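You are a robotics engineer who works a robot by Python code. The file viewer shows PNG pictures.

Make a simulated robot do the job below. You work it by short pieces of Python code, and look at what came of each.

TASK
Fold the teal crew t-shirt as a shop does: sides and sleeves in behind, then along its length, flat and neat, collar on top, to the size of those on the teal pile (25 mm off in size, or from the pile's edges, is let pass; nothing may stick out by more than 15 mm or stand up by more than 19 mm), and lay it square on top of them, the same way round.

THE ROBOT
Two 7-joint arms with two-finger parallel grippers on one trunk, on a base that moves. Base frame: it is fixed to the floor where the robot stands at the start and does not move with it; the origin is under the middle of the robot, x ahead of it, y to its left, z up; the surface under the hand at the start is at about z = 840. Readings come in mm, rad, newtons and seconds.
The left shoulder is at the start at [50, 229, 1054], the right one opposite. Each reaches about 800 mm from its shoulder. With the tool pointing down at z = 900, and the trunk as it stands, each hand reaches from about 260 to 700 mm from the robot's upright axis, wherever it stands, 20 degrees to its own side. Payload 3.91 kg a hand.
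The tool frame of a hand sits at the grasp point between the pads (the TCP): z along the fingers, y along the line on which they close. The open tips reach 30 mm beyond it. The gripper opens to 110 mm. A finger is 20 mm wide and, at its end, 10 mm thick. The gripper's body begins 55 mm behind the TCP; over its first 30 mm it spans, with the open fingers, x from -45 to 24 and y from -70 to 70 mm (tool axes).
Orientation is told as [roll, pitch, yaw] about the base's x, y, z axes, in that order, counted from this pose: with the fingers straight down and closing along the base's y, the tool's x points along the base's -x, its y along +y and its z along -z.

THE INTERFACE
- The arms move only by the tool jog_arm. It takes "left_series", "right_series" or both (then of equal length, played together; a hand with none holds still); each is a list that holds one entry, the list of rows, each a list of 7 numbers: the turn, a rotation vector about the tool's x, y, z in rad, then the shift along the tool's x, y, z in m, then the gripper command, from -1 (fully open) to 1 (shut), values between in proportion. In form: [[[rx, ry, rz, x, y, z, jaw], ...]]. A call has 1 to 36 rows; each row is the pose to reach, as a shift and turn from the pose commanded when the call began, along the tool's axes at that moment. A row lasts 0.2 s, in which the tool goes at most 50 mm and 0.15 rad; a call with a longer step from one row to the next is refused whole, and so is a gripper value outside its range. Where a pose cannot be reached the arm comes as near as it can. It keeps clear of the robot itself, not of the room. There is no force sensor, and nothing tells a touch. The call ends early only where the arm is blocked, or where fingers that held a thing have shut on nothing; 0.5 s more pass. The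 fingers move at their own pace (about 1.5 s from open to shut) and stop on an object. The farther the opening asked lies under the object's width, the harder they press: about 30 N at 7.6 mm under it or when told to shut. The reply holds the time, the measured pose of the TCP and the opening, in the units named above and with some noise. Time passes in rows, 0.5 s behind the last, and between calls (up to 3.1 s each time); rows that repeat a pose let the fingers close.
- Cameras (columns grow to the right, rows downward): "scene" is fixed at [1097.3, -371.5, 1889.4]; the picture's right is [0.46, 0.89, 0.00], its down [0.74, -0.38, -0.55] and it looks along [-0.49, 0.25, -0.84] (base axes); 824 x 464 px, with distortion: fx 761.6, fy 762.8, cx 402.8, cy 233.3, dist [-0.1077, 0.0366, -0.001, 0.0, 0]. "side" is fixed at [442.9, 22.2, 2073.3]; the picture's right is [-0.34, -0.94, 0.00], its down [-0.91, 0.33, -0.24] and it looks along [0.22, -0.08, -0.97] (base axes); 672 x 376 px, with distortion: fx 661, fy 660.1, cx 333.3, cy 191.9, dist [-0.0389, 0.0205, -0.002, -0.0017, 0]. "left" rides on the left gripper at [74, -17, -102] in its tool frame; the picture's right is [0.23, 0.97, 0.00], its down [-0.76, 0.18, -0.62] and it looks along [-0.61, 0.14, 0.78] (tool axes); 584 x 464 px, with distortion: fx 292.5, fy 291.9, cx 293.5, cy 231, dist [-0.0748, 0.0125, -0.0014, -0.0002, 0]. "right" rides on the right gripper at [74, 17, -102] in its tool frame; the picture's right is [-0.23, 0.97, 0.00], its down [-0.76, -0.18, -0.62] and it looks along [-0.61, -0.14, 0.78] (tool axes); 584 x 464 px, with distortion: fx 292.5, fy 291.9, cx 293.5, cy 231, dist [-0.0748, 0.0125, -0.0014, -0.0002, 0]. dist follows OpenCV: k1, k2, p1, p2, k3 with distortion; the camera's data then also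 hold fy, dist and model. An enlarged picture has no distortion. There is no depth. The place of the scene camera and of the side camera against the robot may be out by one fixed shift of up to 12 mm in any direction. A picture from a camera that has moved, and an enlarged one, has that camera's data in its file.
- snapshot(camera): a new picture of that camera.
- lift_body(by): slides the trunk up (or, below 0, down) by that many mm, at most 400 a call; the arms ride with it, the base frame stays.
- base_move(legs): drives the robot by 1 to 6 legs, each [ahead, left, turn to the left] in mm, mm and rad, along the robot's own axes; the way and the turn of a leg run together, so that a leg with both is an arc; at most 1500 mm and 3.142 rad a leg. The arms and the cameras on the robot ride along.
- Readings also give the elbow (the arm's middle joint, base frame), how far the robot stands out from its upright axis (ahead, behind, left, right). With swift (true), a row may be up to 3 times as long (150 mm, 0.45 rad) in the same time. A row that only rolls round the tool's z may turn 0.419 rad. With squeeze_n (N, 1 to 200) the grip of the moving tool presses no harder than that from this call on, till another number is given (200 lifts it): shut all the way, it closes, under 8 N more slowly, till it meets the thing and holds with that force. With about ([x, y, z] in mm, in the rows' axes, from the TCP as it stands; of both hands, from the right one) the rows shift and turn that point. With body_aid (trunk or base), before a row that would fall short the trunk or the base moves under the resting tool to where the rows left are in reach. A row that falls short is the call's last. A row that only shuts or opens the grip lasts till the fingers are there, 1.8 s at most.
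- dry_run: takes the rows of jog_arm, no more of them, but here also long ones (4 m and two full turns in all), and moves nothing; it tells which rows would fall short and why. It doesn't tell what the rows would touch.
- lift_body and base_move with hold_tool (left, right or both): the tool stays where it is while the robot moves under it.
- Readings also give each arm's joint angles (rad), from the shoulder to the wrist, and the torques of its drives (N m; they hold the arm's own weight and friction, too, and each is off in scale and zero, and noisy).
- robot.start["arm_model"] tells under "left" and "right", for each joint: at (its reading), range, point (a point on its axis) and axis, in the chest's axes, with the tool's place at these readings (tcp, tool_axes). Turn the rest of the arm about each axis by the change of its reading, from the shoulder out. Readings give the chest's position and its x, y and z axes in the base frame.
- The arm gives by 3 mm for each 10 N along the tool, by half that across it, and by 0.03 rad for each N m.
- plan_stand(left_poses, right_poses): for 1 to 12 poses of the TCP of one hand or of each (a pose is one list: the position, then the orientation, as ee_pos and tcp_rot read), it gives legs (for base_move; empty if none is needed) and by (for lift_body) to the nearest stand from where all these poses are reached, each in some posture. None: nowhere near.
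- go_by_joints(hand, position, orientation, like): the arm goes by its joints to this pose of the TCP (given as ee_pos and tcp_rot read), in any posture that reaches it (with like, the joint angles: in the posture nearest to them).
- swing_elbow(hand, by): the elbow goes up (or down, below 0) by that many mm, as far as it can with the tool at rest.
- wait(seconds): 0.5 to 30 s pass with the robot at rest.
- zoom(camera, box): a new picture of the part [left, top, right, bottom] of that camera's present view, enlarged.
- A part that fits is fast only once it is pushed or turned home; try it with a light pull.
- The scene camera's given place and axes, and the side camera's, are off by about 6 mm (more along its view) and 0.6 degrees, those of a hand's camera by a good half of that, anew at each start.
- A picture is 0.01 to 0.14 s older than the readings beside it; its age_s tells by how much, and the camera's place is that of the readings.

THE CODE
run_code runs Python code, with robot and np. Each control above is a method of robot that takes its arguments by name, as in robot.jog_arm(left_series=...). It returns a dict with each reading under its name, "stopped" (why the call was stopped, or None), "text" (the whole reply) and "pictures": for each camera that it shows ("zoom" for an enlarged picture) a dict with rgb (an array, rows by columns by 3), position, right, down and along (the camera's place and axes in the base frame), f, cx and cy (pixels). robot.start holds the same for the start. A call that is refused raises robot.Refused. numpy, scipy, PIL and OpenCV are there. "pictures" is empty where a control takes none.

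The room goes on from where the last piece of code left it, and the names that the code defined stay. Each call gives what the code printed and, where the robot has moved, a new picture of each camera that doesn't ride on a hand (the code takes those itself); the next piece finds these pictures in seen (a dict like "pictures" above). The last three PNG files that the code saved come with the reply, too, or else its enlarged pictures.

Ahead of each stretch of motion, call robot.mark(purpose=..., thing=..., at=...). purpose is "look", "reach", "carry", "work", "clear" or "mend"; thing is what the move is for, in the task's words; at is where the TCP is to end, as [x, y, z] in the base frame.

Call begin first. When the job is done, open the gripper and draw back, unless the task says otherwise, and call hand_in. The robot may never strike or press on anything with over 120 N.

Request:
begin()

```text
The code runs in /workdir/runs/start0.
t: 0.0
left_ee_pos: [576.1, 97.6, 1133.1]
left_tcp_rot: [-0.004, 0.009, 0.0]
left_opening: 110.1
left_joint angles: [2.173, -0.082, -2.327, 0.382, -0.632, 1.883, -2.768]
left_joint torques: [11.78, 1.2, 1.04, -4.52, 0.1, -0.05, -0.03]
left_elbow: [310.9, 189.0, 1218.0]
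right_ee_pos: [371.7, -191.9, 1149.1]
right_tcp_rot: [0.0, 0.002, 0.0]
right_opening: 110.1
right_joint angles: [2.683, 0.668, -2.103, 1.705, -0.735, 1.73, -2.274]
right_joint torques: [8.16, -2.8, 3.76, -4.59, -0.02, 0.02, -0.03]
right_elbow: [172.0, -407.1, 1278.0]
trunk travel left (down, up): [-274.0, 229.0]
robot x, y, heading: [-0.3, 3.6, 0.002]
stands out: [620.0, 300.0, 300.0, 480.0]
chest position: [-0.0, -0.1, 1054.4]
chest axes: [[1.0, 0.0, 0.0], [0.0, 1.0, 0.0], [0.0, 0.0, 1.0]]
at 0 s; pictures: scene, side
```

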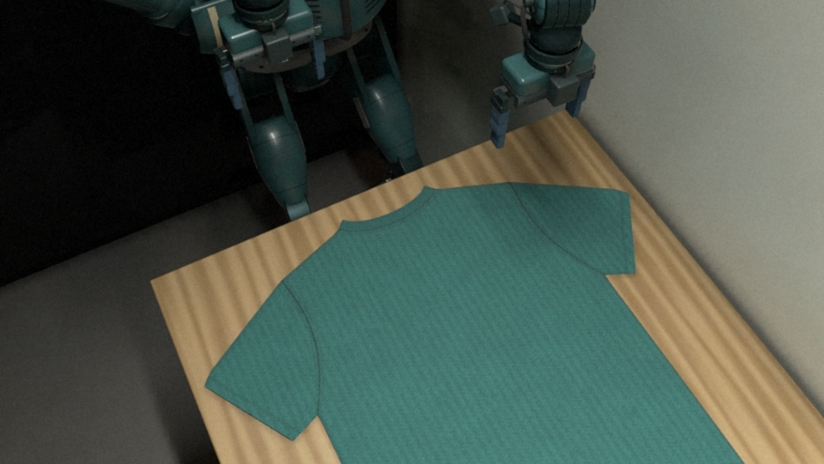

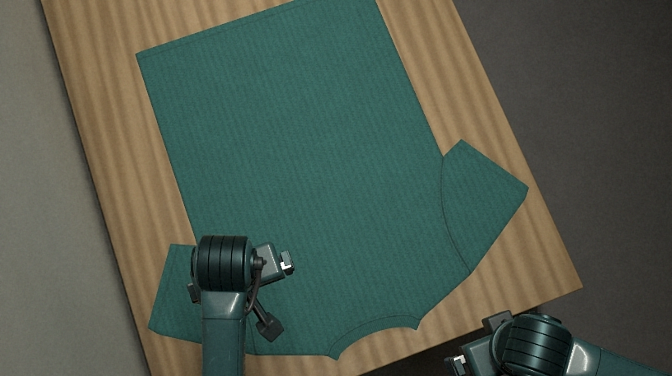

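```python
from PIL import Image
import json
print(robot.start.keys())
print(robot.start['arm_model'])
P={}
for c in ['left','right','scene','side']:
    r=robot.snapshot(camera=c)
    P[c]=r['pictures'][c]
    print(c,{k:v for k,v in P[c].items() if k!='rgb'})
Image.fromarray(P['left']['rgb']).resize((1168,928)).save('l.png')
Image.fromarray(P['right']['rgb']).resize((1168,928)).save('r.png')
```

```text
dict_keys(['stopped', 'text', 't', 'left_ee_pos', 'left_tcp_rot', 'left_opening', 'left_joint angles', 'left_joint torques', 'left_elbow', 'right_ee_pos', 'right_tcp_rot', 'right_opening', 'right_joint angles', 'right_joint torques', 'right_elbow', 'trunk travel left (down, up)', 'robot x, y, heading', 'stands out', 'chest position', 'chest axes', 'pictures', 'arm_model'])
{'left': {'at': [2.17328, -0.08116, -2.326, 0.38188, -0.63111, 1.88338, -2.76792], 'range': [[-1.15192, 2.96706], [-0.40143, 2.56563], [-2.56563, 2.56563], [0.03491, 2.51327], [-2.86234, 2.86234], [-2.00713, 2.00713], [-3.00197, 3.00197]], 'point': [[50.0, 164.6, 0.0], [50.0, 229.0, 0.0], [126.4, 221.5, 52.5], [311.4, 189.3, 163.1], [396.5, 169.0, 207.4], [577.8, 98.5, 268.8], [577.3, 98.3, 213.9]], 'axis': [[0.0, -1.0, 0.0], [-0.5667, 0.0, 0.8239], [-0.8212, 0.0811, -0.5649], [0.4585, 0.6831, -0.5684], [-0.8887, 0.3457, -0.3013], [0.3646, 0.9311, -0.0071], [0.0086, 0.0043, 1.0]], 'slides': [False, False, False, False, False, False, False], 'tcp': [576.1, 97.7, 78.9], 'tool_axes': [[-1.0, -0.0004, 0.0086], [-0.0004, 1.0, -0.0043], [-0.0086, -0.0043, -1.0]]}, 'right': {'at': [2.68205, 0.66776, -2.1033, 1.70466, -0.73548, 1.72962, -2.27347], 'range': [[-1.15192, 2.96706], [-0.40143, 2.56563], [-2.56563, 2.56563], [0.03491, 2.51327], [-2.86234, 2.86234], [-2.00713, 2.00713], [-3.00197, 3.00197]], 'point':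 [[50.0, -164.6, 0.0], [50.0, -229.0, 0.0], [82.4, -286.6, 65.4], [171.8, -407.4, 223.2], [241.9, -345.6, 252.9], [372.3, -192.0, 284.8], [372.1, -192.0, 229.8]], 'axis': [[0.0, -1.0, 0.0], [0.8962, 0.0, -0.4436], [0.3483, -0.6192, 0.7037], [-0.6327, 0.3987, 0.6639], [0.639, 0.7531, 0.1566], [-0.7627, 0.6467, 0.0017], [-0.0023, -0.0001, -1.0]], 'slides': [False, False, False, False, False, False, False], 'tcp': [371.8, -192.0, 94.8], 'tool_axes': [[-1.0, 0.0005, 0.0023], [0.0005, 1.0, -0.0001], [-0.0023, -0.0001, -1.0]]}}
left {'position': array([ 502.3,   80.4, 1236.1]), 'right': array([-0.2273,  0.9739, -0.0013]), 'down': array([0.7669, 0.1799, 0.616 ]), 'along': array([ 0.6001,  0.139 , -0.7878]), 'f': 292.5, 'cx': 293.5, 'cy': 231.0, 'fy': 291.9, 'dist': array([-0.0748,  0.0125, -0.0014, -0.0002,  0.    ]), 'model': 'radial', 'age_s': 0.049}
right {'position': array([ 298.5, -174.7, 1251.5]), 'right': array([0.2281, 0.9736, 0.    ]), 'down': array([ 0.7629, -0.1788,  0.6213]), 'along': array([ 0.6049, -0.1418, -0.7836]), 'f': 292.5, 'cx': 293.5, 'cy': 231.0, 'fy': 291.9, 'dist': array([-0.0748,  0.0125, -0.0014, -0.0002,  0.    ]), 'model': 'radial', 'age_s': 0.042}
scene {'position': array([1097.3, -371.5, 1889.4]), 'right': array([0.4588, 0.8885, 0.    ]), 'down': array([ 0.7427, -0.3835, -0.5489]), 'along': array([-0.4877,  0.2518, -0.8359]), 'f': 761.6, 'cx': 402.8, 'cy': 233.3, 'fy': 762.8, 'dist': array([-0.1077,  0.0366, -0.001 ,  0.    ,  0.    ]), 'model': 'radial', 'age_s': 0.103}
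side {'position': array([ 442.9,   22.2, 2073.3]), 'right': array([-0.3443, -0.9389,  0.    ]), 'down': array([-0.9123,  0.3345, -0.2362]), 'along': array([ 0.2218, -0.0813, -0.9717]), 'f': 661.0, 'cx': 333.3, 'cy': 191.9, 'fy': 660.1, 'dist': array([-0.0389,  0.0205, -0.002 , -0.0017,  0.    ]), 'model': 'radial', 'age_s': 0.078}
at 0 s; pictures: l.png, r.png
```

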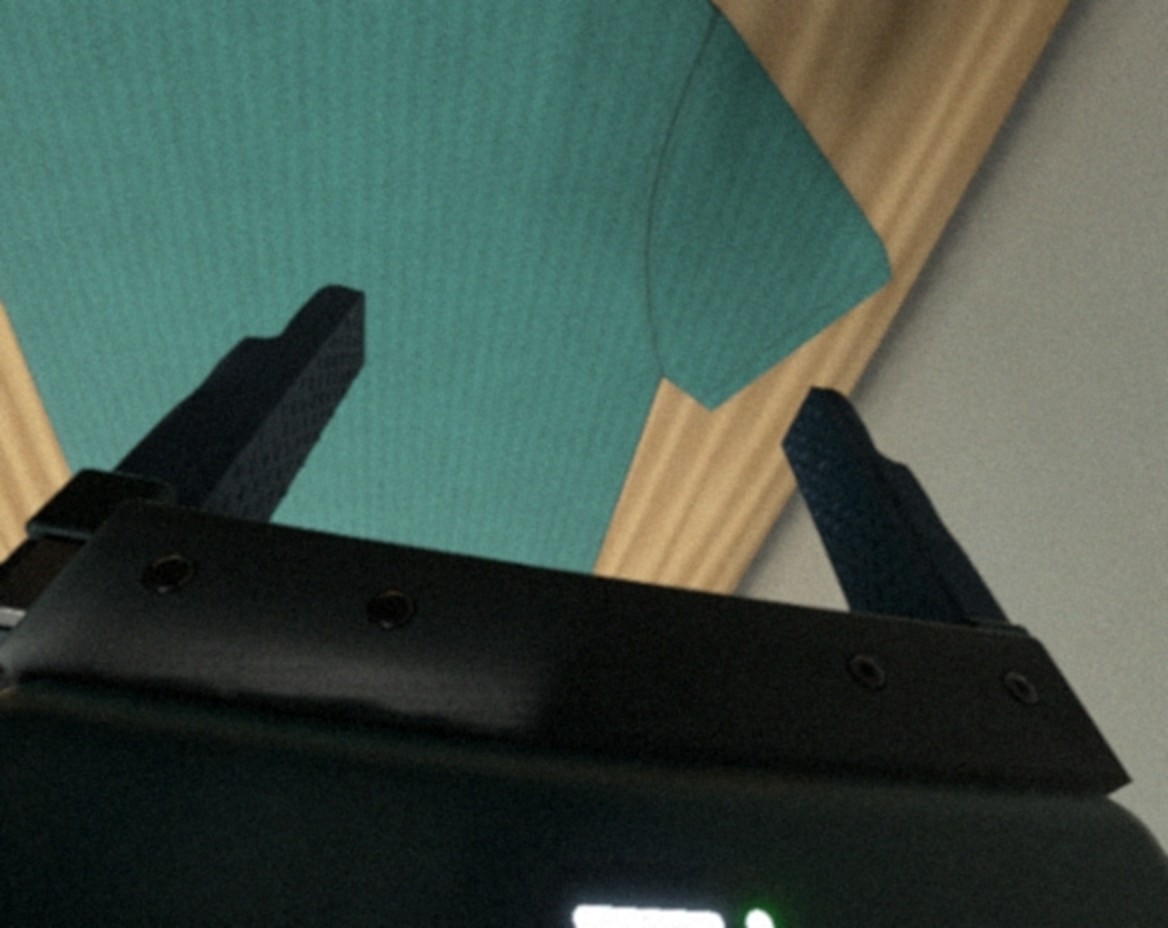

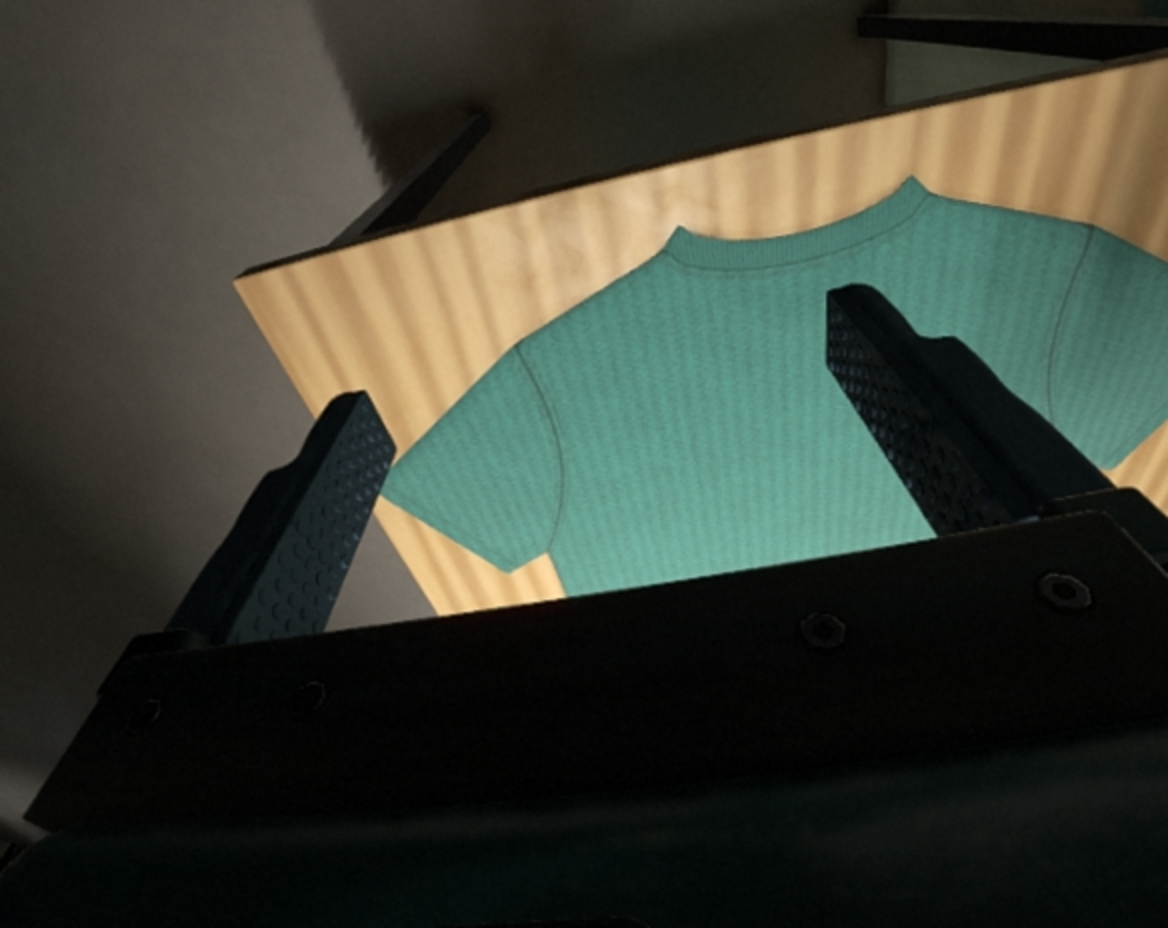

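```python
import cv2
from PIL import ImageDraw
def Kd(p):
    K=np.array([[p['f'],0,p['cx']],[0,p.get('fy',p['f']),p['cy']],[0,0,1.]])
    d=np.array(p['dist'],float) if p.get('dist') is not None else np.zeros(5)
    return K,d
def Rc(p): return np.array([p['right'],p['down'],p['along']],float)
def ray(p,uv):
    K,d=Kd(p)
    n=cv2.undistortPointsIter(np.array(uv,float).reshape(-1,1,2),K,d,None,None,(3,50,1e-9)).reshape(-1,2)
    return np.c_[n,np.ones(len(n))]@Rc(p)
def bp(p,uv,z=840):
    r=ray(p,uv); o=np.array(p['position'],float)
    return o+r*((z-o[2])/r[:,2])[:,None]
def proj(p,X):
    X=np.array(X,float).reshape(-1,3)
    c=(X-np.array(p['position']))@Rc(p).T
    K,d=Kd(p)
    x=c[:,0]/c[:,2];y=c[:,1]/c[:,2];r2=x*x+y*y
    k=1+d[0]*r2+d[1]*r2*r2+d[4]*r2**3
    xd=x*k+2*d[2]*x*y+d[3]*(r2+2*x*x); yd=y*k+d[2]*(r2+2*y*y)+2*d[3]*x*y
    uv=np.c_[K[0,0]*xd+K[0,2],K[1,1]*yd+K[1,2]]
    uv[(c[:,2]<=0)|(r2>3)]=-1e4
    return uv
def ortho(p,xr,yr,z=840,s=1.0,grid=100):
    # picture: up = +x, left = +y
    xs=np.arange(xr[1],xr[0],-1/s); ys=np.arange(yr[1],yr[0],-1/s)
    Y,X=np.meshgrid(ys,xs)
    uv=proj(p,np.c_[X.ravel(),Y.ravel(),np.full(X.size,z)]).astype(np.float32)
    im=cv2.remap(np.ascontiguousarray(p['rgb']),uv[:,0].reshape(X.shape),uv[:,1].reshape(X.shape),cv2.INTER_CUBIC)
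    I=Image.fromarray(im)
    if grid:
        D=ImageDraw.Draw(I,'RGBA')
        for x in np.arange(np.ceil(xr[0]/grid)*grid,xr[1],grid):
            v=(xr[1]-x)*s; D.line([(0,v),(I.width,v)],fill=(255,255,255,70)); D.text((2,v),str(int(x)),fill=(255,255,0))
        for y in np.arange(np.ceil(yr[0]/grid)*grid,yr[1],grid):
            u=(yr[1]-y)*s; D.line([(u,0),(u,I.height)],fill=(255,255,255,70)); D.text((u+2,2),str(int(y)),fill=(255,255,0))
    return I
ortho(P['side'],(200,1400),(-800,600),s=0.8).save('a.png')
ortho(P['scene'],(200,1400),(-800,600),s=0.8).save('b.png')
ortho(P['right'],(200,1400),(-800,600),s=0.8).save('c.png')
```

```text
at 0 s; pictures: a.png, b.png, c.png
```

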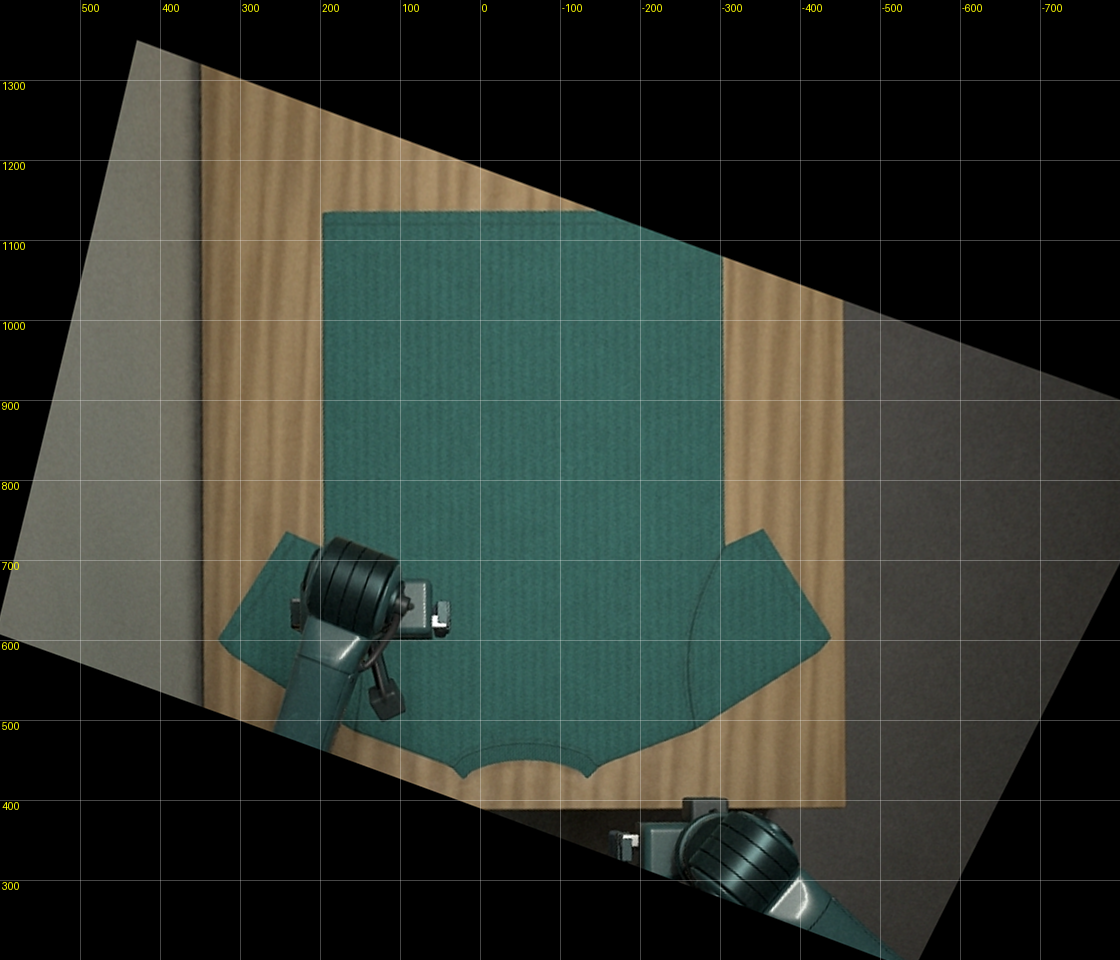

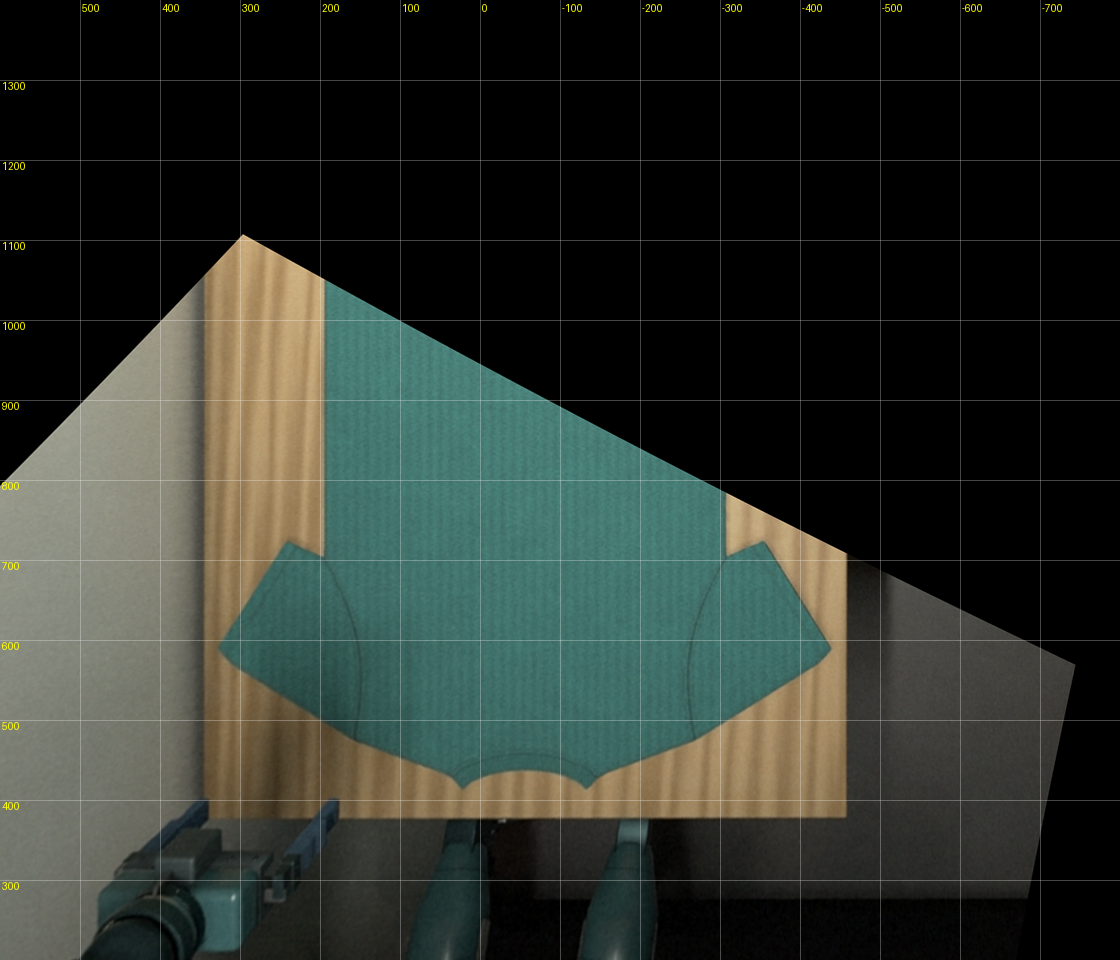

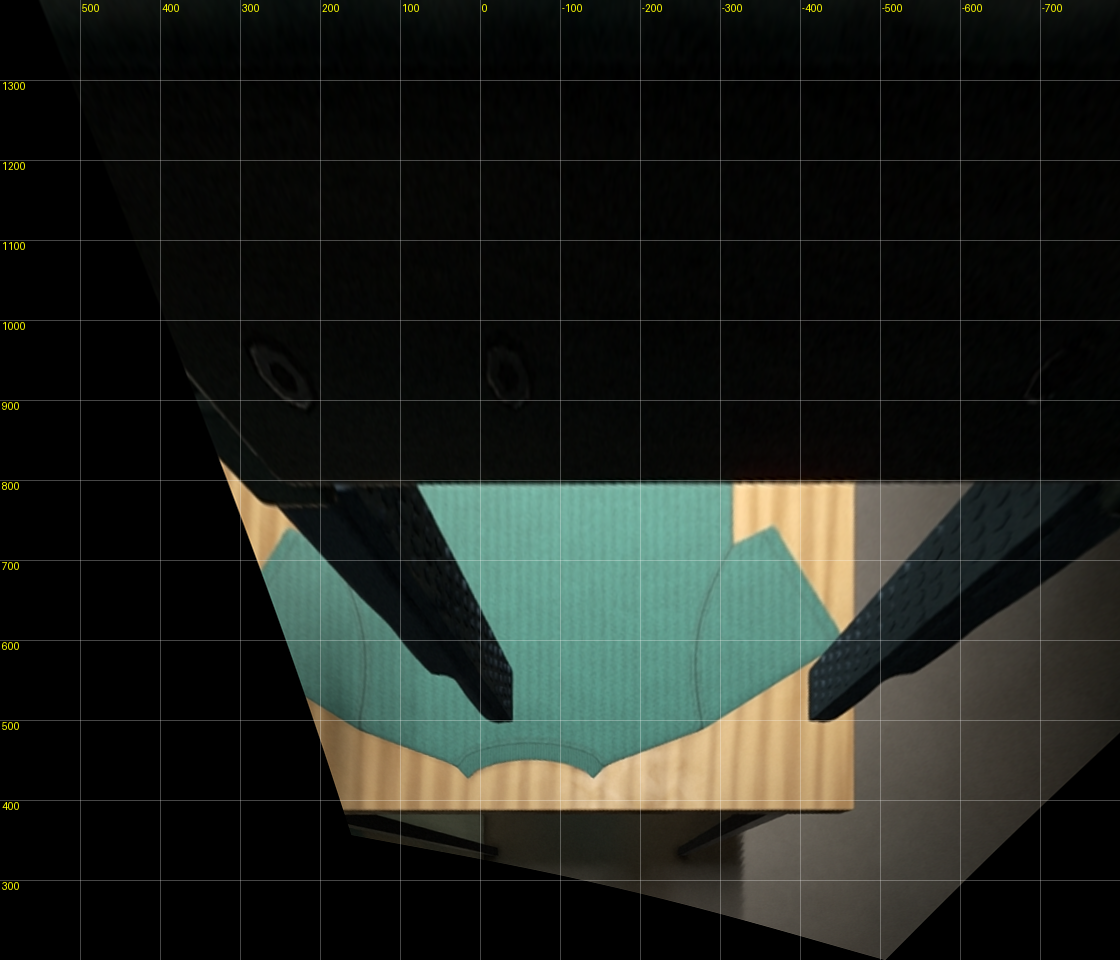

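```python
z=robot.zoom(camera='scene',box=[310,160,470,260]); Image.fromarray(z['pictures']['zoom']['rgb']).save('a.png')
print({k:v for k,v in z['pictures']['zoom'].items() if k!='rgb'}, z['pictures']['zoom']['rgb'].shape)
z=robot.zoom(camera='scene',box=[130,0,530,240]); im=z['pictures']['zoom']['rgb']; Image.fromarray((255*(im/255.)**0.5).astype(np.uint8)).save('b.png')
z=robot.zoom(camera='right',box=[100,0,584,160]); im=z['pictures']['zoom']['rgb']; Image.fromarray((255*(im/255.)**0.5).astype(np.uint8)).save('c.png')
```

```text
{'position': array([1097.3, -371.5, 1889.4]), 'right': array([0.4588, 0.8885, 0.    ]), 'down': array([ 0.7427, -0.3835, -0.5489]), 'along': array([-0.4877,  0.2518, -0.8359]), 'f': 3500.7, 'cx': 471.0, 'cy': 336.8, 'age_s': 0.103} (460, 824, 3)
at 0 s; pictures: a.png, b.png, c.png
```

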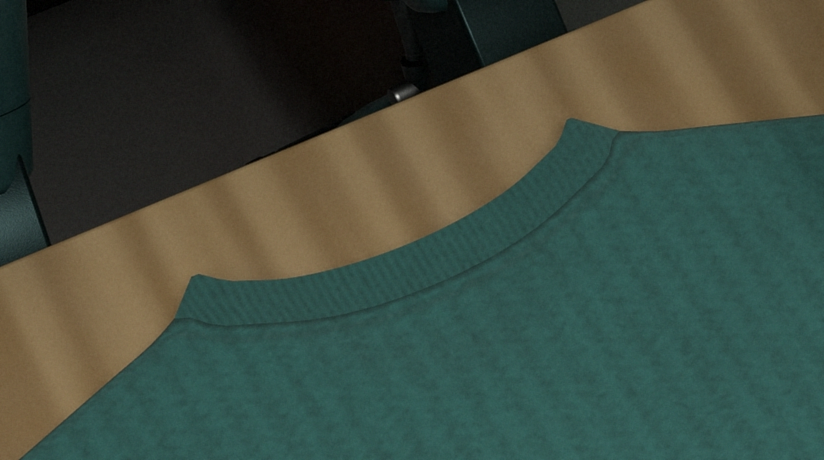

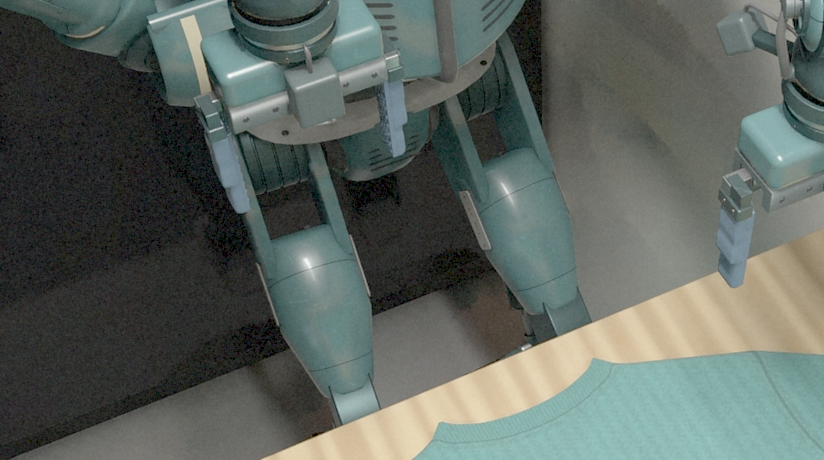

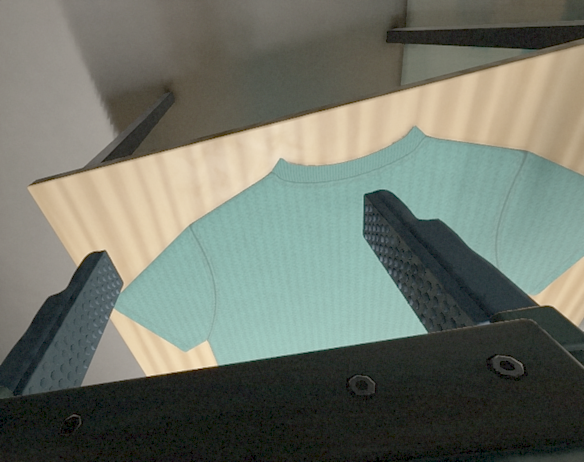

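```python
def hit_y(p,uv,y):
    r=ray(p,uv); o=np.array(p['position'],float)
    return o+r*((y-o[1])/r[:,1])[:,None]
print(hit_y(P['scene'],[[300,70],[335,30],[345,10]],0))
print(hit_y(P['scene'],[[275,135]],-110),hit_y(P['scene'],[[388,95]],110))
print('floor line',bp(P['scene'],[[0,287],[200,205],[380,140]],0))
print('side floor',bp(P['side'],[[460,0],[671,0],[671,375],[585,290]],0))
print('scene floor',bp(P['scene'],[[0,287],[0,463],[215,463]],0))
print('legs',bp(P['right'],[[241,58],[432,12]],0))
for yy in [-300,-100,0,100,200,300]:
    try:
        r=robot.plan_stand(left_poses=[[480,yy,870,0,0,1.571]],right_poses=[[1100,yy,870,0,0,1.571]])
        print(yy,r['text'] if isinstance(r,dict) and 'text' in r else r)
    except Exception as e: print(yy,'ERR',e)
```

```text
[[-136.9648305     0.          641.80020398]
 [ 113.63911117    0.          959.52728736]
 [ 168.97438485    0.         1046.62570039]]
[[ -42.72646507 -110.          570.53382644]] [[ 97.47262005 110.         724.3770807 ]]
floor line [[-3.77307675e+02 -9.32914232e+02 -2.27373675e-13]
 [-3.82209755e+02 -3.07320921e+02  2.27373675e-13]
 [-3.58862870e+02  2.97399306e+02  0.00000000e+00]]
side floor [[ 1410.89486309  -803.88641774     0.        ]
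 [ 1158.18253536 -1506.69100028     0.        ]
 [   15.42202313  -924.27926274     0.        ]
 [  345.26244993  -784.19401174     0.        ]]
scene floor [[-3.77307675e+02 -9.32914232e+02 -2.27373675e-13]
 [ 1.46634475e+02 -1.04035039e+03  0.00000000e+00]
 [ 3.91261421e+02 -5.37998900e+02  0.00000000e+00]]
legs [[ 405.07777417 -403.64092017    0.        ]
 [ 411.39159887  303.39013089    0.        ]]
-300 legs: [[750.0, -675.0, 0.0], [0.0, 0.0, 1.047]]
by: 0.0
-100 legs: [[750.0, -600.0, 0.0], [0.0, 0.0, 1.571]]
by: 0.0
0 legs: [[750.0, -600.0, 0.0], [0.0, 0.0, 1.571]]
by: 0.0
100 legs: None
by: None
200 legs: None
by: None
300 legs: None
by: None
at 0 s; pictures: scene, side
```

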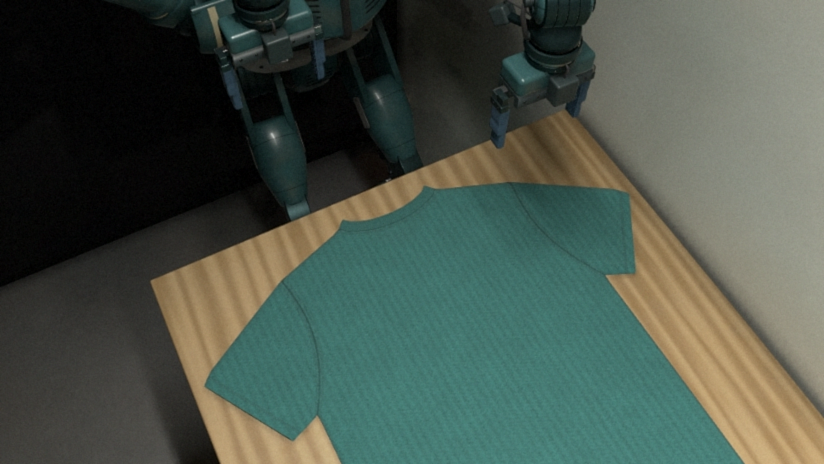

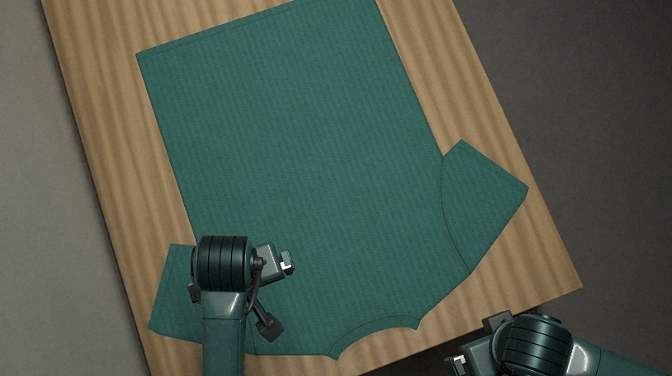

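```python
from scipy.spatial.transform import Rotation as Rot
from scipy.optimize import least_squares
AM=robot.start['arm_model']
R0=np.diag([-1.,1,-1])
def rpy2R(r): return Rot.from_euler('xyz',r).as_matrix()@R0
def R2rpy(R): return Rot.from_matrix(R@R0.T).as_euler('xyz')
def rod(a,t):
    K=np.array([[0,-a[2],a[1]],[a[2],0,-a[0]],[-a[1],a[0],0]]); return np.eye(3)+np.sin(t)*K+(1-np.cos(t))*K@K
def fk(h,q,full=False):
    m=AM[h]; R=np.eye(3); t=np.zeros(3); pts=[];axs=[]
    for i in range(7):
        a=np.array(m['axis'][i]);a=a/np.linalg.norm(a); p=np.array(m['point'][i])
        pts.append(R@p+t); axs.append(R@a)
        Ri=rod(a,q[i]-m['at'][i]); t=t+R@(p-Ri@p); R=R@Ri
    T=R@np.array(m['tcp'])+t; RT=R@np.array(m['tool_axes']).T
    return (T,RT,np.array(pts),np.array(axs)) if full else (T,RT)
def ik(h,p,R,q0=None,it=150):
    m=AM[h]; lo,hi=np.array(m['range']).T; lo=lo+.03; hi=hi-.03
    q=np.clip(np.array(m['at'] if q0 is None else q0,float),lo,hi)
    for k in range(it):
        T,RT,pts,axs=fk(h,q,True)
        e=np.r_[(p-T)/300,Rot.from_matrix(R@RT.T).as_rotvec()]
        if np.linalg.norm(e)<1e-3: break
        J=np.vstack([np.cross(axs,T-pts).T/300,axs.T])
        for _ in range(3):
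            dq=J.T@np.linalg.solve(J@J.T+0.003*np.eye(6),e)
            bad=((q<=lo+1e-6)&(dq<0))|((q>=hi-1e-6)&(dq>0))
            if not bad.any(): break
            J[:,bad]=0
        dq*=min(1,0.3/np.abs(dq).max()); q=np.clip(q+dq,lo,hi)
    return q,np.linalg.norm(e)
print(fk('left',robot.start['left_joint angles']))
for lift in [0,100,150,220]:
  for pitch in [0.4,0,-0.4]:
    ok=[]
    for f in range(120,820,30):
        q,e=ik('left',np.array([f,260,870-1054-lift]),rpy2R([0,pitch,0]),q0=[1.5,0.6,-1.8,1.4,-0.7,1.2,-2.2])
        if e<3e-3: ok.append(f)
    print(lift,pitch,ok)
```

```text
(array([576.21161316,  97.64085543,  78.5969462 ]), array([[-1.00000321e+00, -3.93319514e-04, -8.21849389e-03],
       [-4.11428252e-04,  1.00000661e+00, -2.29604906e-03],
       [ 8.21766426e-03, -2.29624920e-03, -1.00000982e+00]]))
0 0.4 [210, 240, 270, 300, 330, 360, 390, 420, 450, 480, 510, 540, 570]
0 0 [300, 330, 360, 390, 420, 450, 480, 510, 540, 570, 600, 630]
0 -0.4 [360, 390, 420, 450, 480, 510, 540, 570, 600, 630, 660, 690, 720]
100 0.4 [210, 240, 270, 300, 330, 360, 390, 420, 450, 480, 510, 540, 570]
100 0 [270, 300, 330, 360, 390, 420, 450, 480, 510, 540, 570, 600, 630]
100 -0.4 [330, 360, 390, 420, 450, 480, 510, 540, 570, 600, 630, 660, 690, 720]
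150 0.4 [150, 180, 210, 240, 270, 300, 330, 360, 390, 420, 450, 480, 510, 540]
150 0 [240, 270, 300, 330, 360, 390, 420, 450, 480, 510, 540, 570, 600, 630]
150 -0.4 [300, 330, 360, 390, 420, 450, 480, 510, 540, 570, 600, 630, 660, 690]
220 0.4 [120, 150, 180, 210, 240, 270, 300, 330, 360, 390, 420, 450, 480, 510]
220 0 [150, 180, 210, 240, 270, 300, 330, 360, 390, 420, 450, 480, 510, 540, 570, 600]
code5:31: RuntimeWarning: divide by zero encountered in scalar divide
  dq*=min(1,0.3/np.abs(dq).max()); q=np.clip(q+dq,lo,hi)
220 -0.4 [330, 360, 390, 420, 450, 480, 510, 540, 570, 600, 630, 660]
at 0 s; pictures: none, as the robot has not moved
```

```python
def twist_leg(dx,dy,th):
    if abs(th)<1e-6: return [dx,dy,0.]
    c,s=np.cos(-th/2),np.sin(-th/2); k=(th/2)/np.sin(th/2)
    return [float(k*(c*dx-s*dy)),float(k*(s*dx+c*dy)),float(th)]
def brief(r):
    for k in ['t','stopped','left_ee_pos','left_tcp_rot','left_opening','right_ee_pos','right_tcp_rot','right_opening','robot x, y, heading','chest position','stands out']:
        print(k,r.get(k),end=' | ')
    print()
robot.mark(purpose='reach',thing='teal crew t-shirt',at=[762,-164,1303])
r=robot.lift_body(by=170); brief(r)
legs=[[80,-600,0],twist_leg(780,-140,np.pi/2)]
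print(legs)
r=robot.base_move(legs=legs); print(r['text'])
last=r
for c in ['left','right']:
    P[c]=robot.snapshot(camera=c)['pictures'][c]
Image.fromarray(P['left']['rgb']).resize((1168,928)).save('l.png')
Image.fromarray(P['right']['rgb']).resize((1168,928)).save('r.png')
```

```text
t 2.7 | stopped None | left_ee_pos [576.5, 97.5, 1302.8] | left_tcp_rot [-0.004, 0.009, 0.0] | left_opening 110.1 | right_ee_pos [372.5, -192.7, 1318.4] | right_tcp_rot [0.0, 0.003, 0.0] | right_opening 110.1 | robot x, y, heading [-0.3, 3.6, 0.002] | chest position [0.2, -0.3, 1223.9] | stands out [620.0, 300.0, 300.0, 480.0] | 
[[80, -600, 0], [502.6548245743669, -722.5663103256524, 1.5707963267948966]]
t: 14.7
left_ee_pos: [773.1, -178.1, 1303.2]
left_tcp_rot: [-0.004, 0.008, 1.559]
left_opening: 110.1
left_joint angles: [2.173, -0.084, -2.335, 0.377, -0.623, 1.885, -2.772]
left_joint torques: [11.67, 1.03, 1.04, -4.49, 0.1, -0.05, -0.01]
left_elbow: [677.9, -441.9, 1387.0]
right_ee_pos: [1059.9, -386.5, 1319.2]
right_tcp_rot: [0.0, 0.004, 1.557]
right_opening: 110.1
right_joint angles: [2.684, 0.667, -2.105, 1.703, -0.733, 1.73, -2.274]
right_joint torques: [8.04, -2.77, 3.93, -4.49, -0.04, 0.03, -0.04]
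right_elbow: [1272.1, -588.9, 1447.9]
trunk travel left (down, up): [-444.0, 59.0]
robot x, y, heading: [863.3, -755.1, 1.556]
stands out: [620.0, 300.0, 300.0, 480.0]
chest position: [863.0, -755.4, 1224.2]
chest axes: [[0.0135, 0.9999, -0.0001], [-0.9999, 0.0135, 0.0001], [0.0001, 0.0001, 1.0]]
cut short: leg 2
at 15 s; pictures: scene, side, l.png, r.png
```

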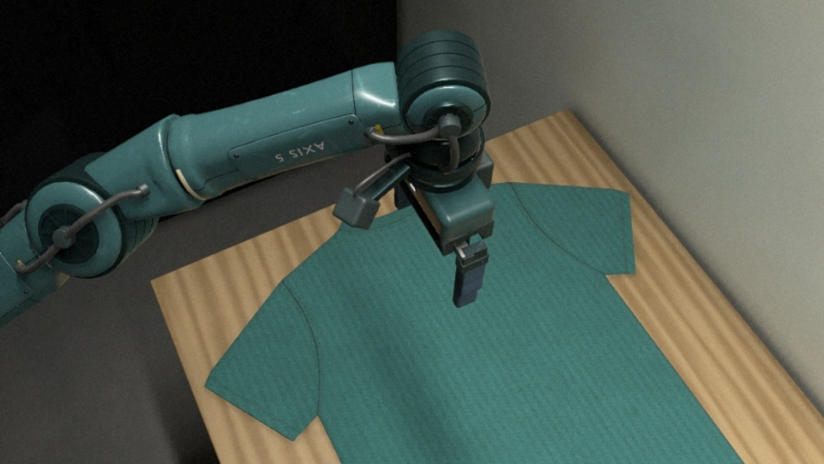

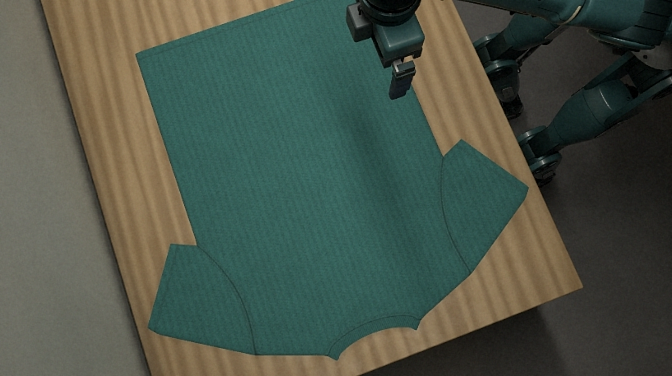

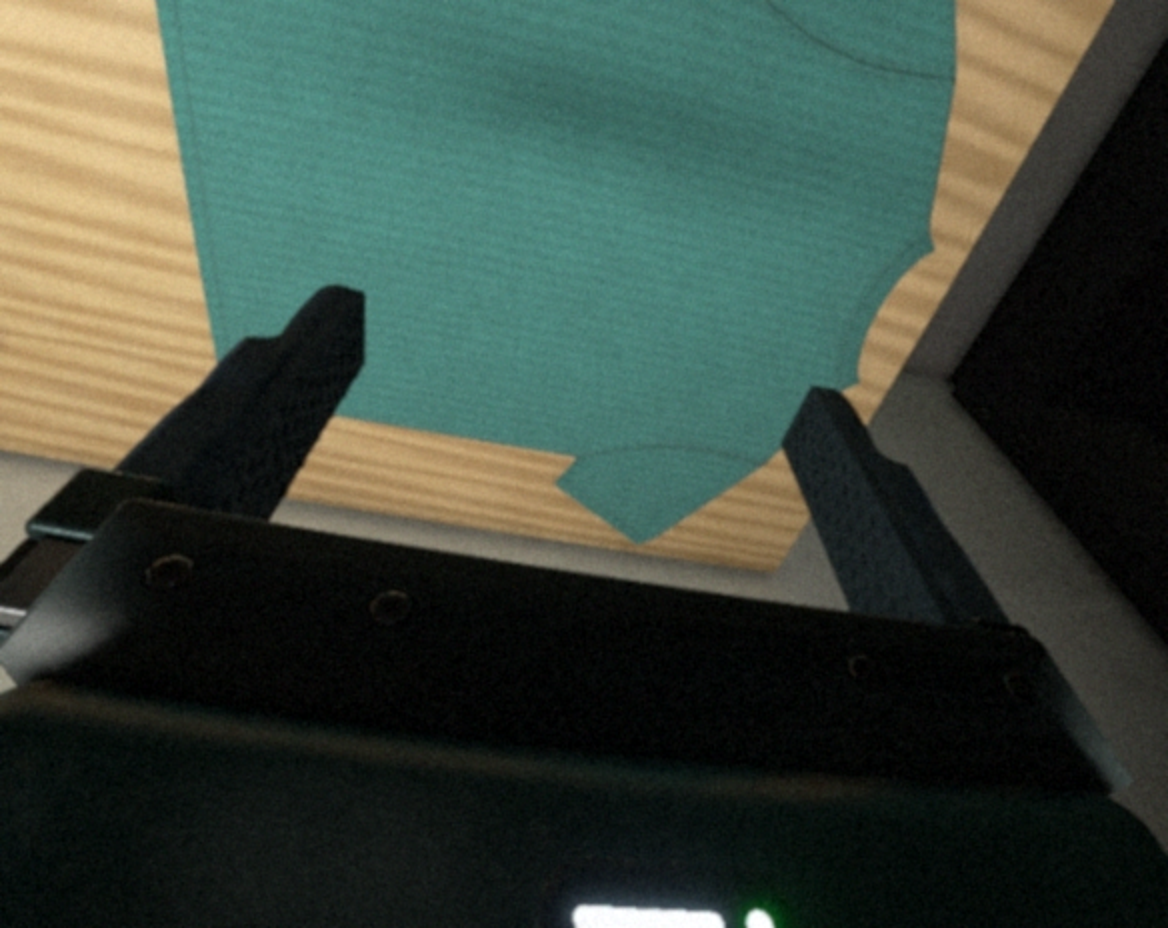

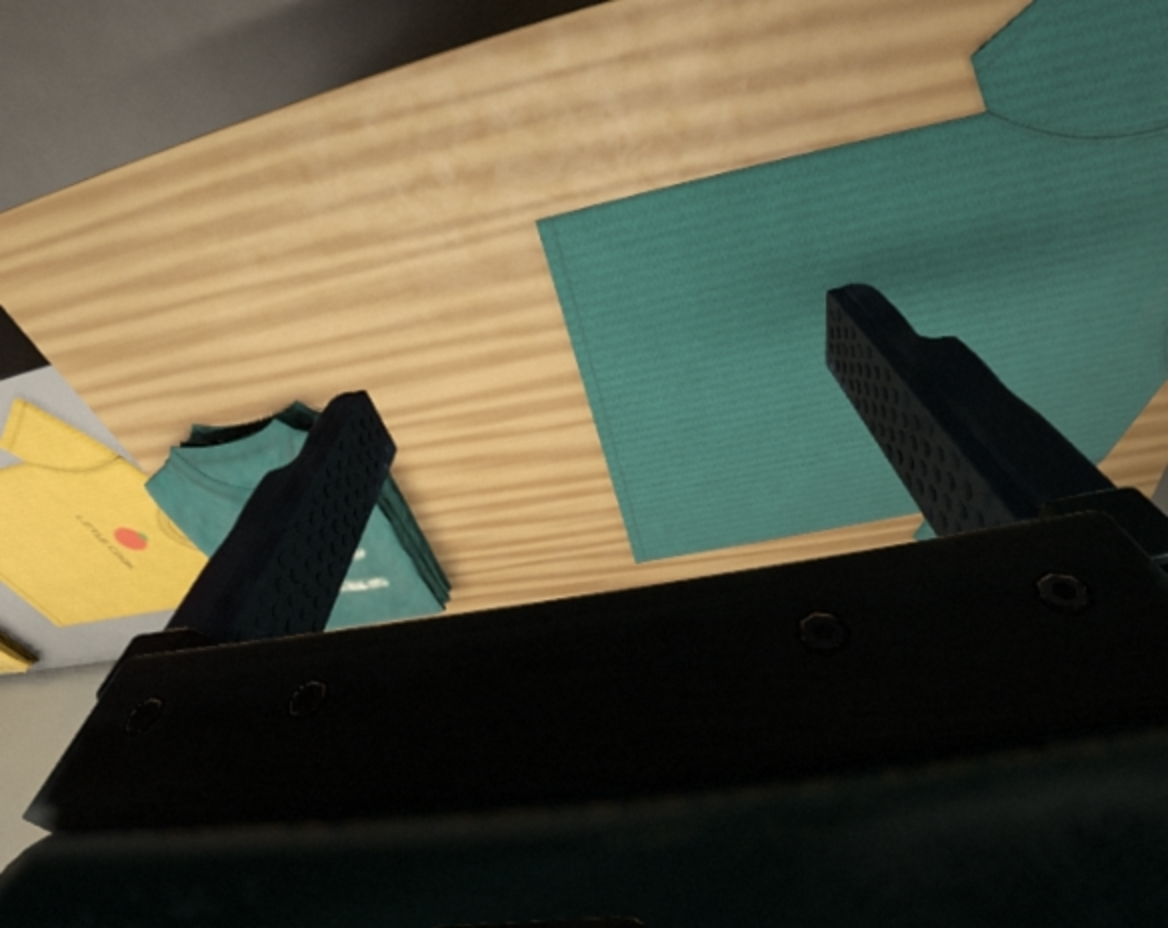

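```python
print(last['stopped'], list(last.keys()))
ortho(P['right'],(900,2500),(-700,500),s=0.7).save('a.png')
z=robot.zoom(camera='right',box=[50,170,250,330]); Z1=z['pictures']['zoom']; Image.fromarray(Z1['rgb']).resize((1168,928),Image.BICUBIC).save('b.png')
print(Z1['rgb'].shape)
ortho(P['left'],(200,1400),(-600,600),s=0.8).save('c.png')
```

```text
None ['stopped', 'text', 't', 'left_ee_pos', 'left_tcp_rot', 'left_opening', 'left_joint angles', 'left_joint torques', 'left_elbow', 'right_ee_pos', 'right_tcp_rot', 'right_opening', 'right_joint angles', 'right_joint torques', 'right_elbow', 'trunk travel left (down, up)', 'robot x, y, heading', 'stands out', 'chest position', 'chest axes', 'cut short', 'pictures']
(462, 584, 3)
at 15 s; pictures: a.png, b.png, c.png
```

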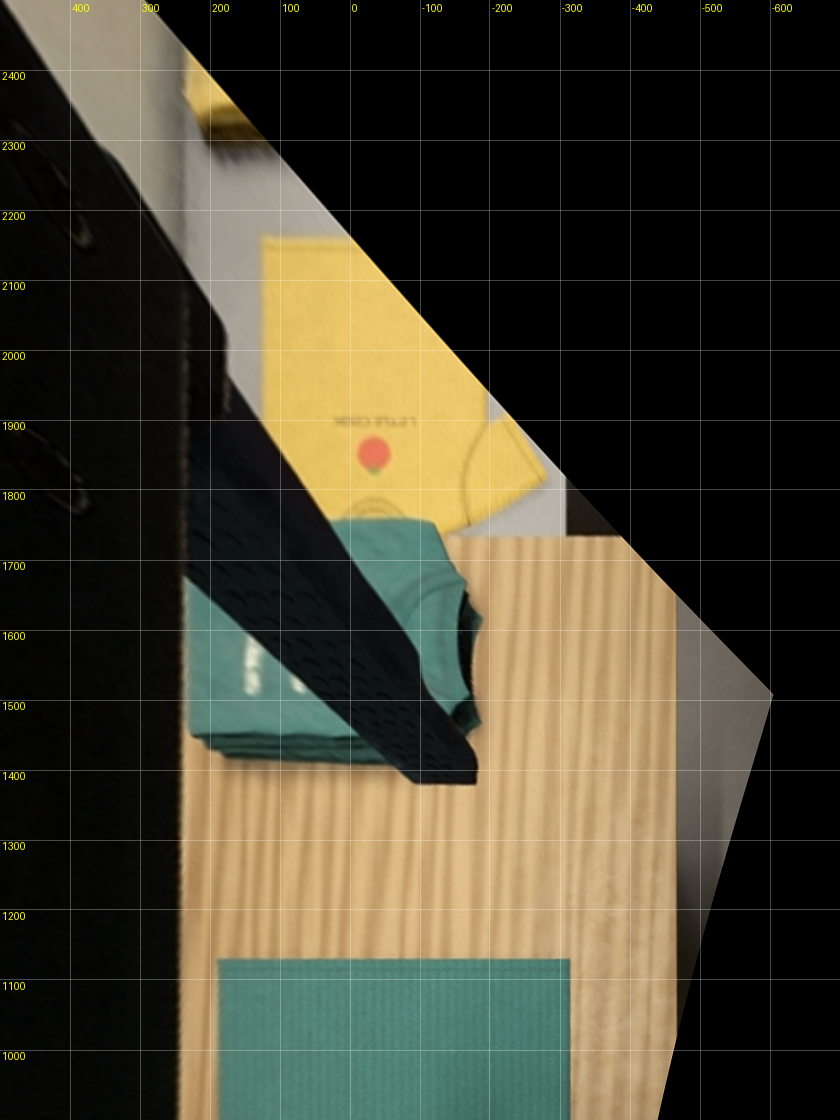

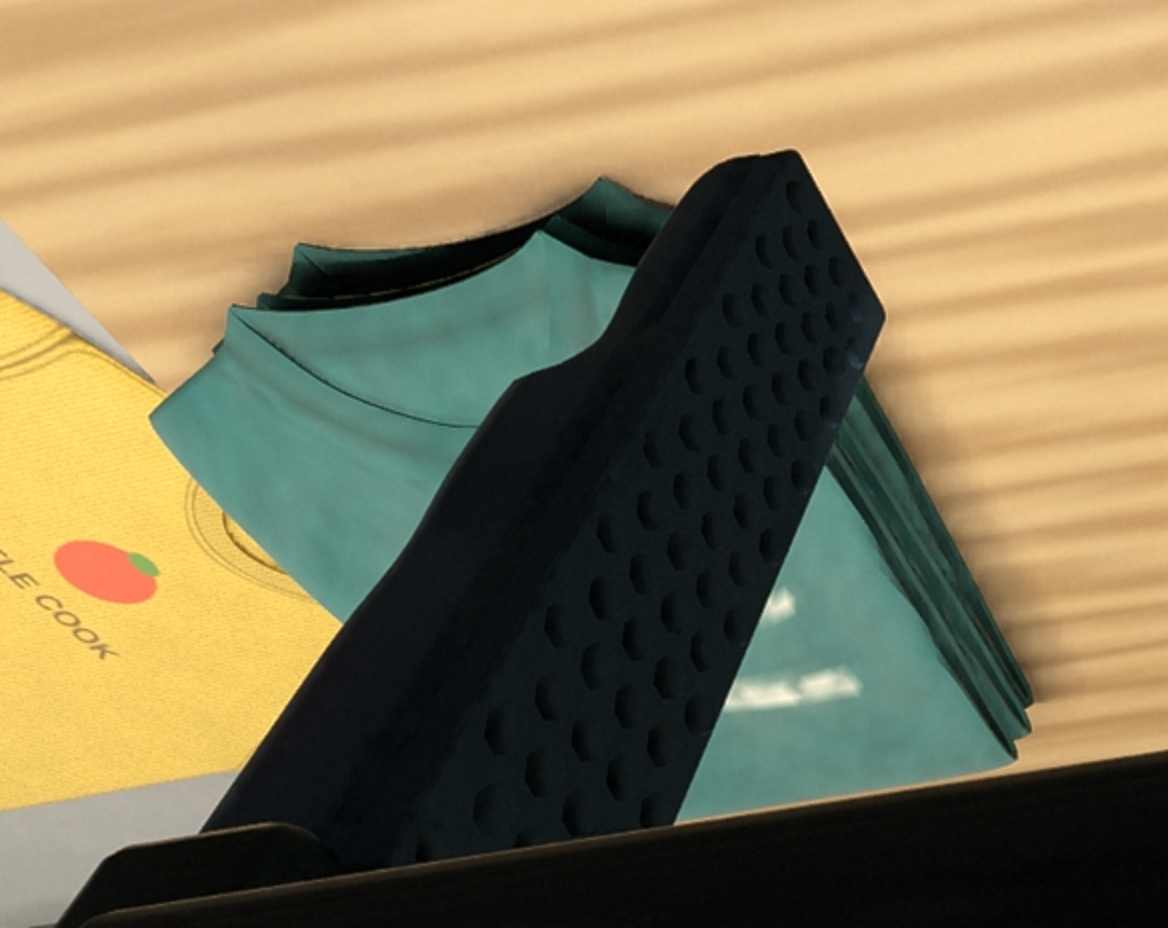

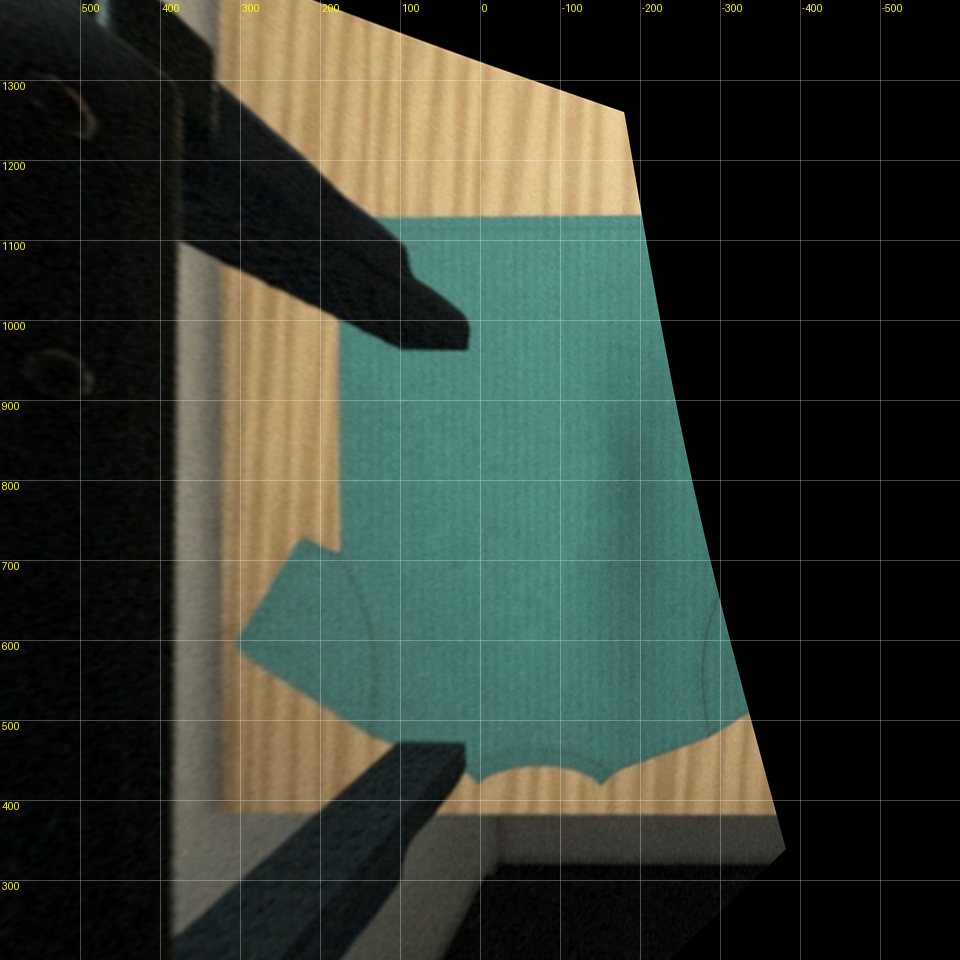

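```python
import time
from scipy.spatial.transform import Slerp
H=['left','right']
CMD={}
def jaw(o): return float(np.clip(1-2*o/110,-1,1))
def sync(r,openings=None):
    for h in H:
        o=CMD[h][2] if h in CMD else 110
        CMD[h]=[np.array(r[h+'_ee_pos'],float),rpy2R(r[h+'_tcp_rot']),o]
sync(last)
def ori(pitch=0,yaw=np.pi/2,roll=0): return rpy2R([roll,pitch,yaw])
def seg(a,b,n,ease=True):
    s=np.arange(1,n+1)/n
    if ease: s=0.5*s+0.5*(3*s*s-2*s**3)
    sl=Slerp([0,1],Rot.from_matrix([a[1],b[1]]))
    return [[a[0]+(np.array(b[0],float)-a[0])*t,sl(t).as_matrix(),a[2]+(b[2]-a[2])*t] for t in s]
def rows(h,poses):
    p0,Rr,_=CMD[h]
    return [[*map(float,Rot.from_matrix(Rr.T@R).as_rotvec()),*map(float,Rr.T@(np.array(p,float)-p0)/1000),jaw(o)] for p,R,o in poses]
def args(L,Rr):
    a={}
    if L: a['left_series']=[rows('left',L)]
    if Rr: a['right_series']=[rows('right',Rr)]
    return a
def dry(L=None,Rr=None):
    r=robot.dry_run(**args(L,Rr)); print(r['text']); return r
def go(L=None,Rr=None,quiet=False,**kw):
    global last
    r=robot.jog_arm(**args(L,Rr),**kw); last=r
    for h,S in zip(H,(L,Rr)):
        if S: CMD[h]=[np.array(S[-1][0],float),S[-1][1],S[-1][2]]
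    if not quiet:
        for h in H: print(h,'cmd',CMD[h][0].round(1),'is',r[h+'_ee_pos'],r[h+'_tcp_rot'],'open',r[h+'_opening'],'tq',r[h+'_joint torques'])
    extra=[k for k in r if k not in robot.start]
    if r['stopped'] or extra: print('!!',r['stopped'],{k:r[k] for k in extra})
    return r
def snap(c):
    P[c]=robot.snapshot(camera=c)['pictures'][c]; return P[c]
def zoom(c,box): return robot.zoom(camera=c,box=[int(round(b)) for b in box])['pictures']['zoom']
def zoom_at(c,X,w=100):
    p=snap(c); u,v=proj(p,X)[0]; hh,ww=p['rgb'].shape[:2]; h=w*hh/ww
    u=np.clip(u,w/2,ww-w/2); v=np.clip(v,h/2,hh-h/2)
    return zoom(c,[u-w/2,v-h/2,u+w/2,v+h/2])
def save(p,name,k=1,g=1):
    im=p['rgb'] if isinstance(p,dict) else np.array(p)
    if g!=1: im=(255*(im/255.)**g).astype(np.uint8)
    I=Image.fromarray(im); I.resize((int(I.width*k),int(I.height*k)),Image.BICUBIC).save(name)
# pile points from the first zoom
pts={'topTipFar':(232,306),'topTipNear':(540,229),'botTipFar':(298,243),'botTipNear':(602,177),'topShFar':(150,417),'foldTop':(1015,758),'fold2':(1031,733),'fold3':(1033,705)}
for k,uv in pts.items(): print(k,[bp(Z1,[np.array(uv)/2],z)[0].round(0) for z in (845,870,895)])
Lw=[np.array([615,-410,865.]),ori(-0.25),50]; Rw=[np.array([1095,-290,865.]),ori(-0.25),50]
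dry(seg(CMD['left'],Lw,16),seg(CMD['right'],Rw,16))
```

```text
topTipFar [array([1663., -168.,  845.]), array([1636., -180.,  870.]), array([1609., -193.,  895.])]
topTipNear [array([1504., -171.,  845.]), array([1484., -184.,  870.]), array([1464., -196.,  895.])]
botTipFar [array([1611., -190.,  845.]), array([1587., -202.,  870.]), array([1562., -214.,  895.])]
botTipNear [array([1463., -189.,  845.]), array([1444., -200.,  870.]), array([1426., -212.,  895.])]
topShFar [array([1747., -120.,  845.]), array([1717., -134.,  870.]), array([1686., -149.,  895.])]
foldTop [array([1446.,  225.,  845.]), array([1429.,  196.,  870.]), array([1411.,  166.,  895.])]
fold2 [array([1429.,  206.,  845.]), array([1412.,  177.,  870.]), array([1395.,  148.,  895.])]
fold3 [array([1418.,  183.,  845.]), array([1402.,  155.,  870.]), array([1385.,  127.,  895.])]
every row is in reach
at 15 s; pictures: scene, side
```

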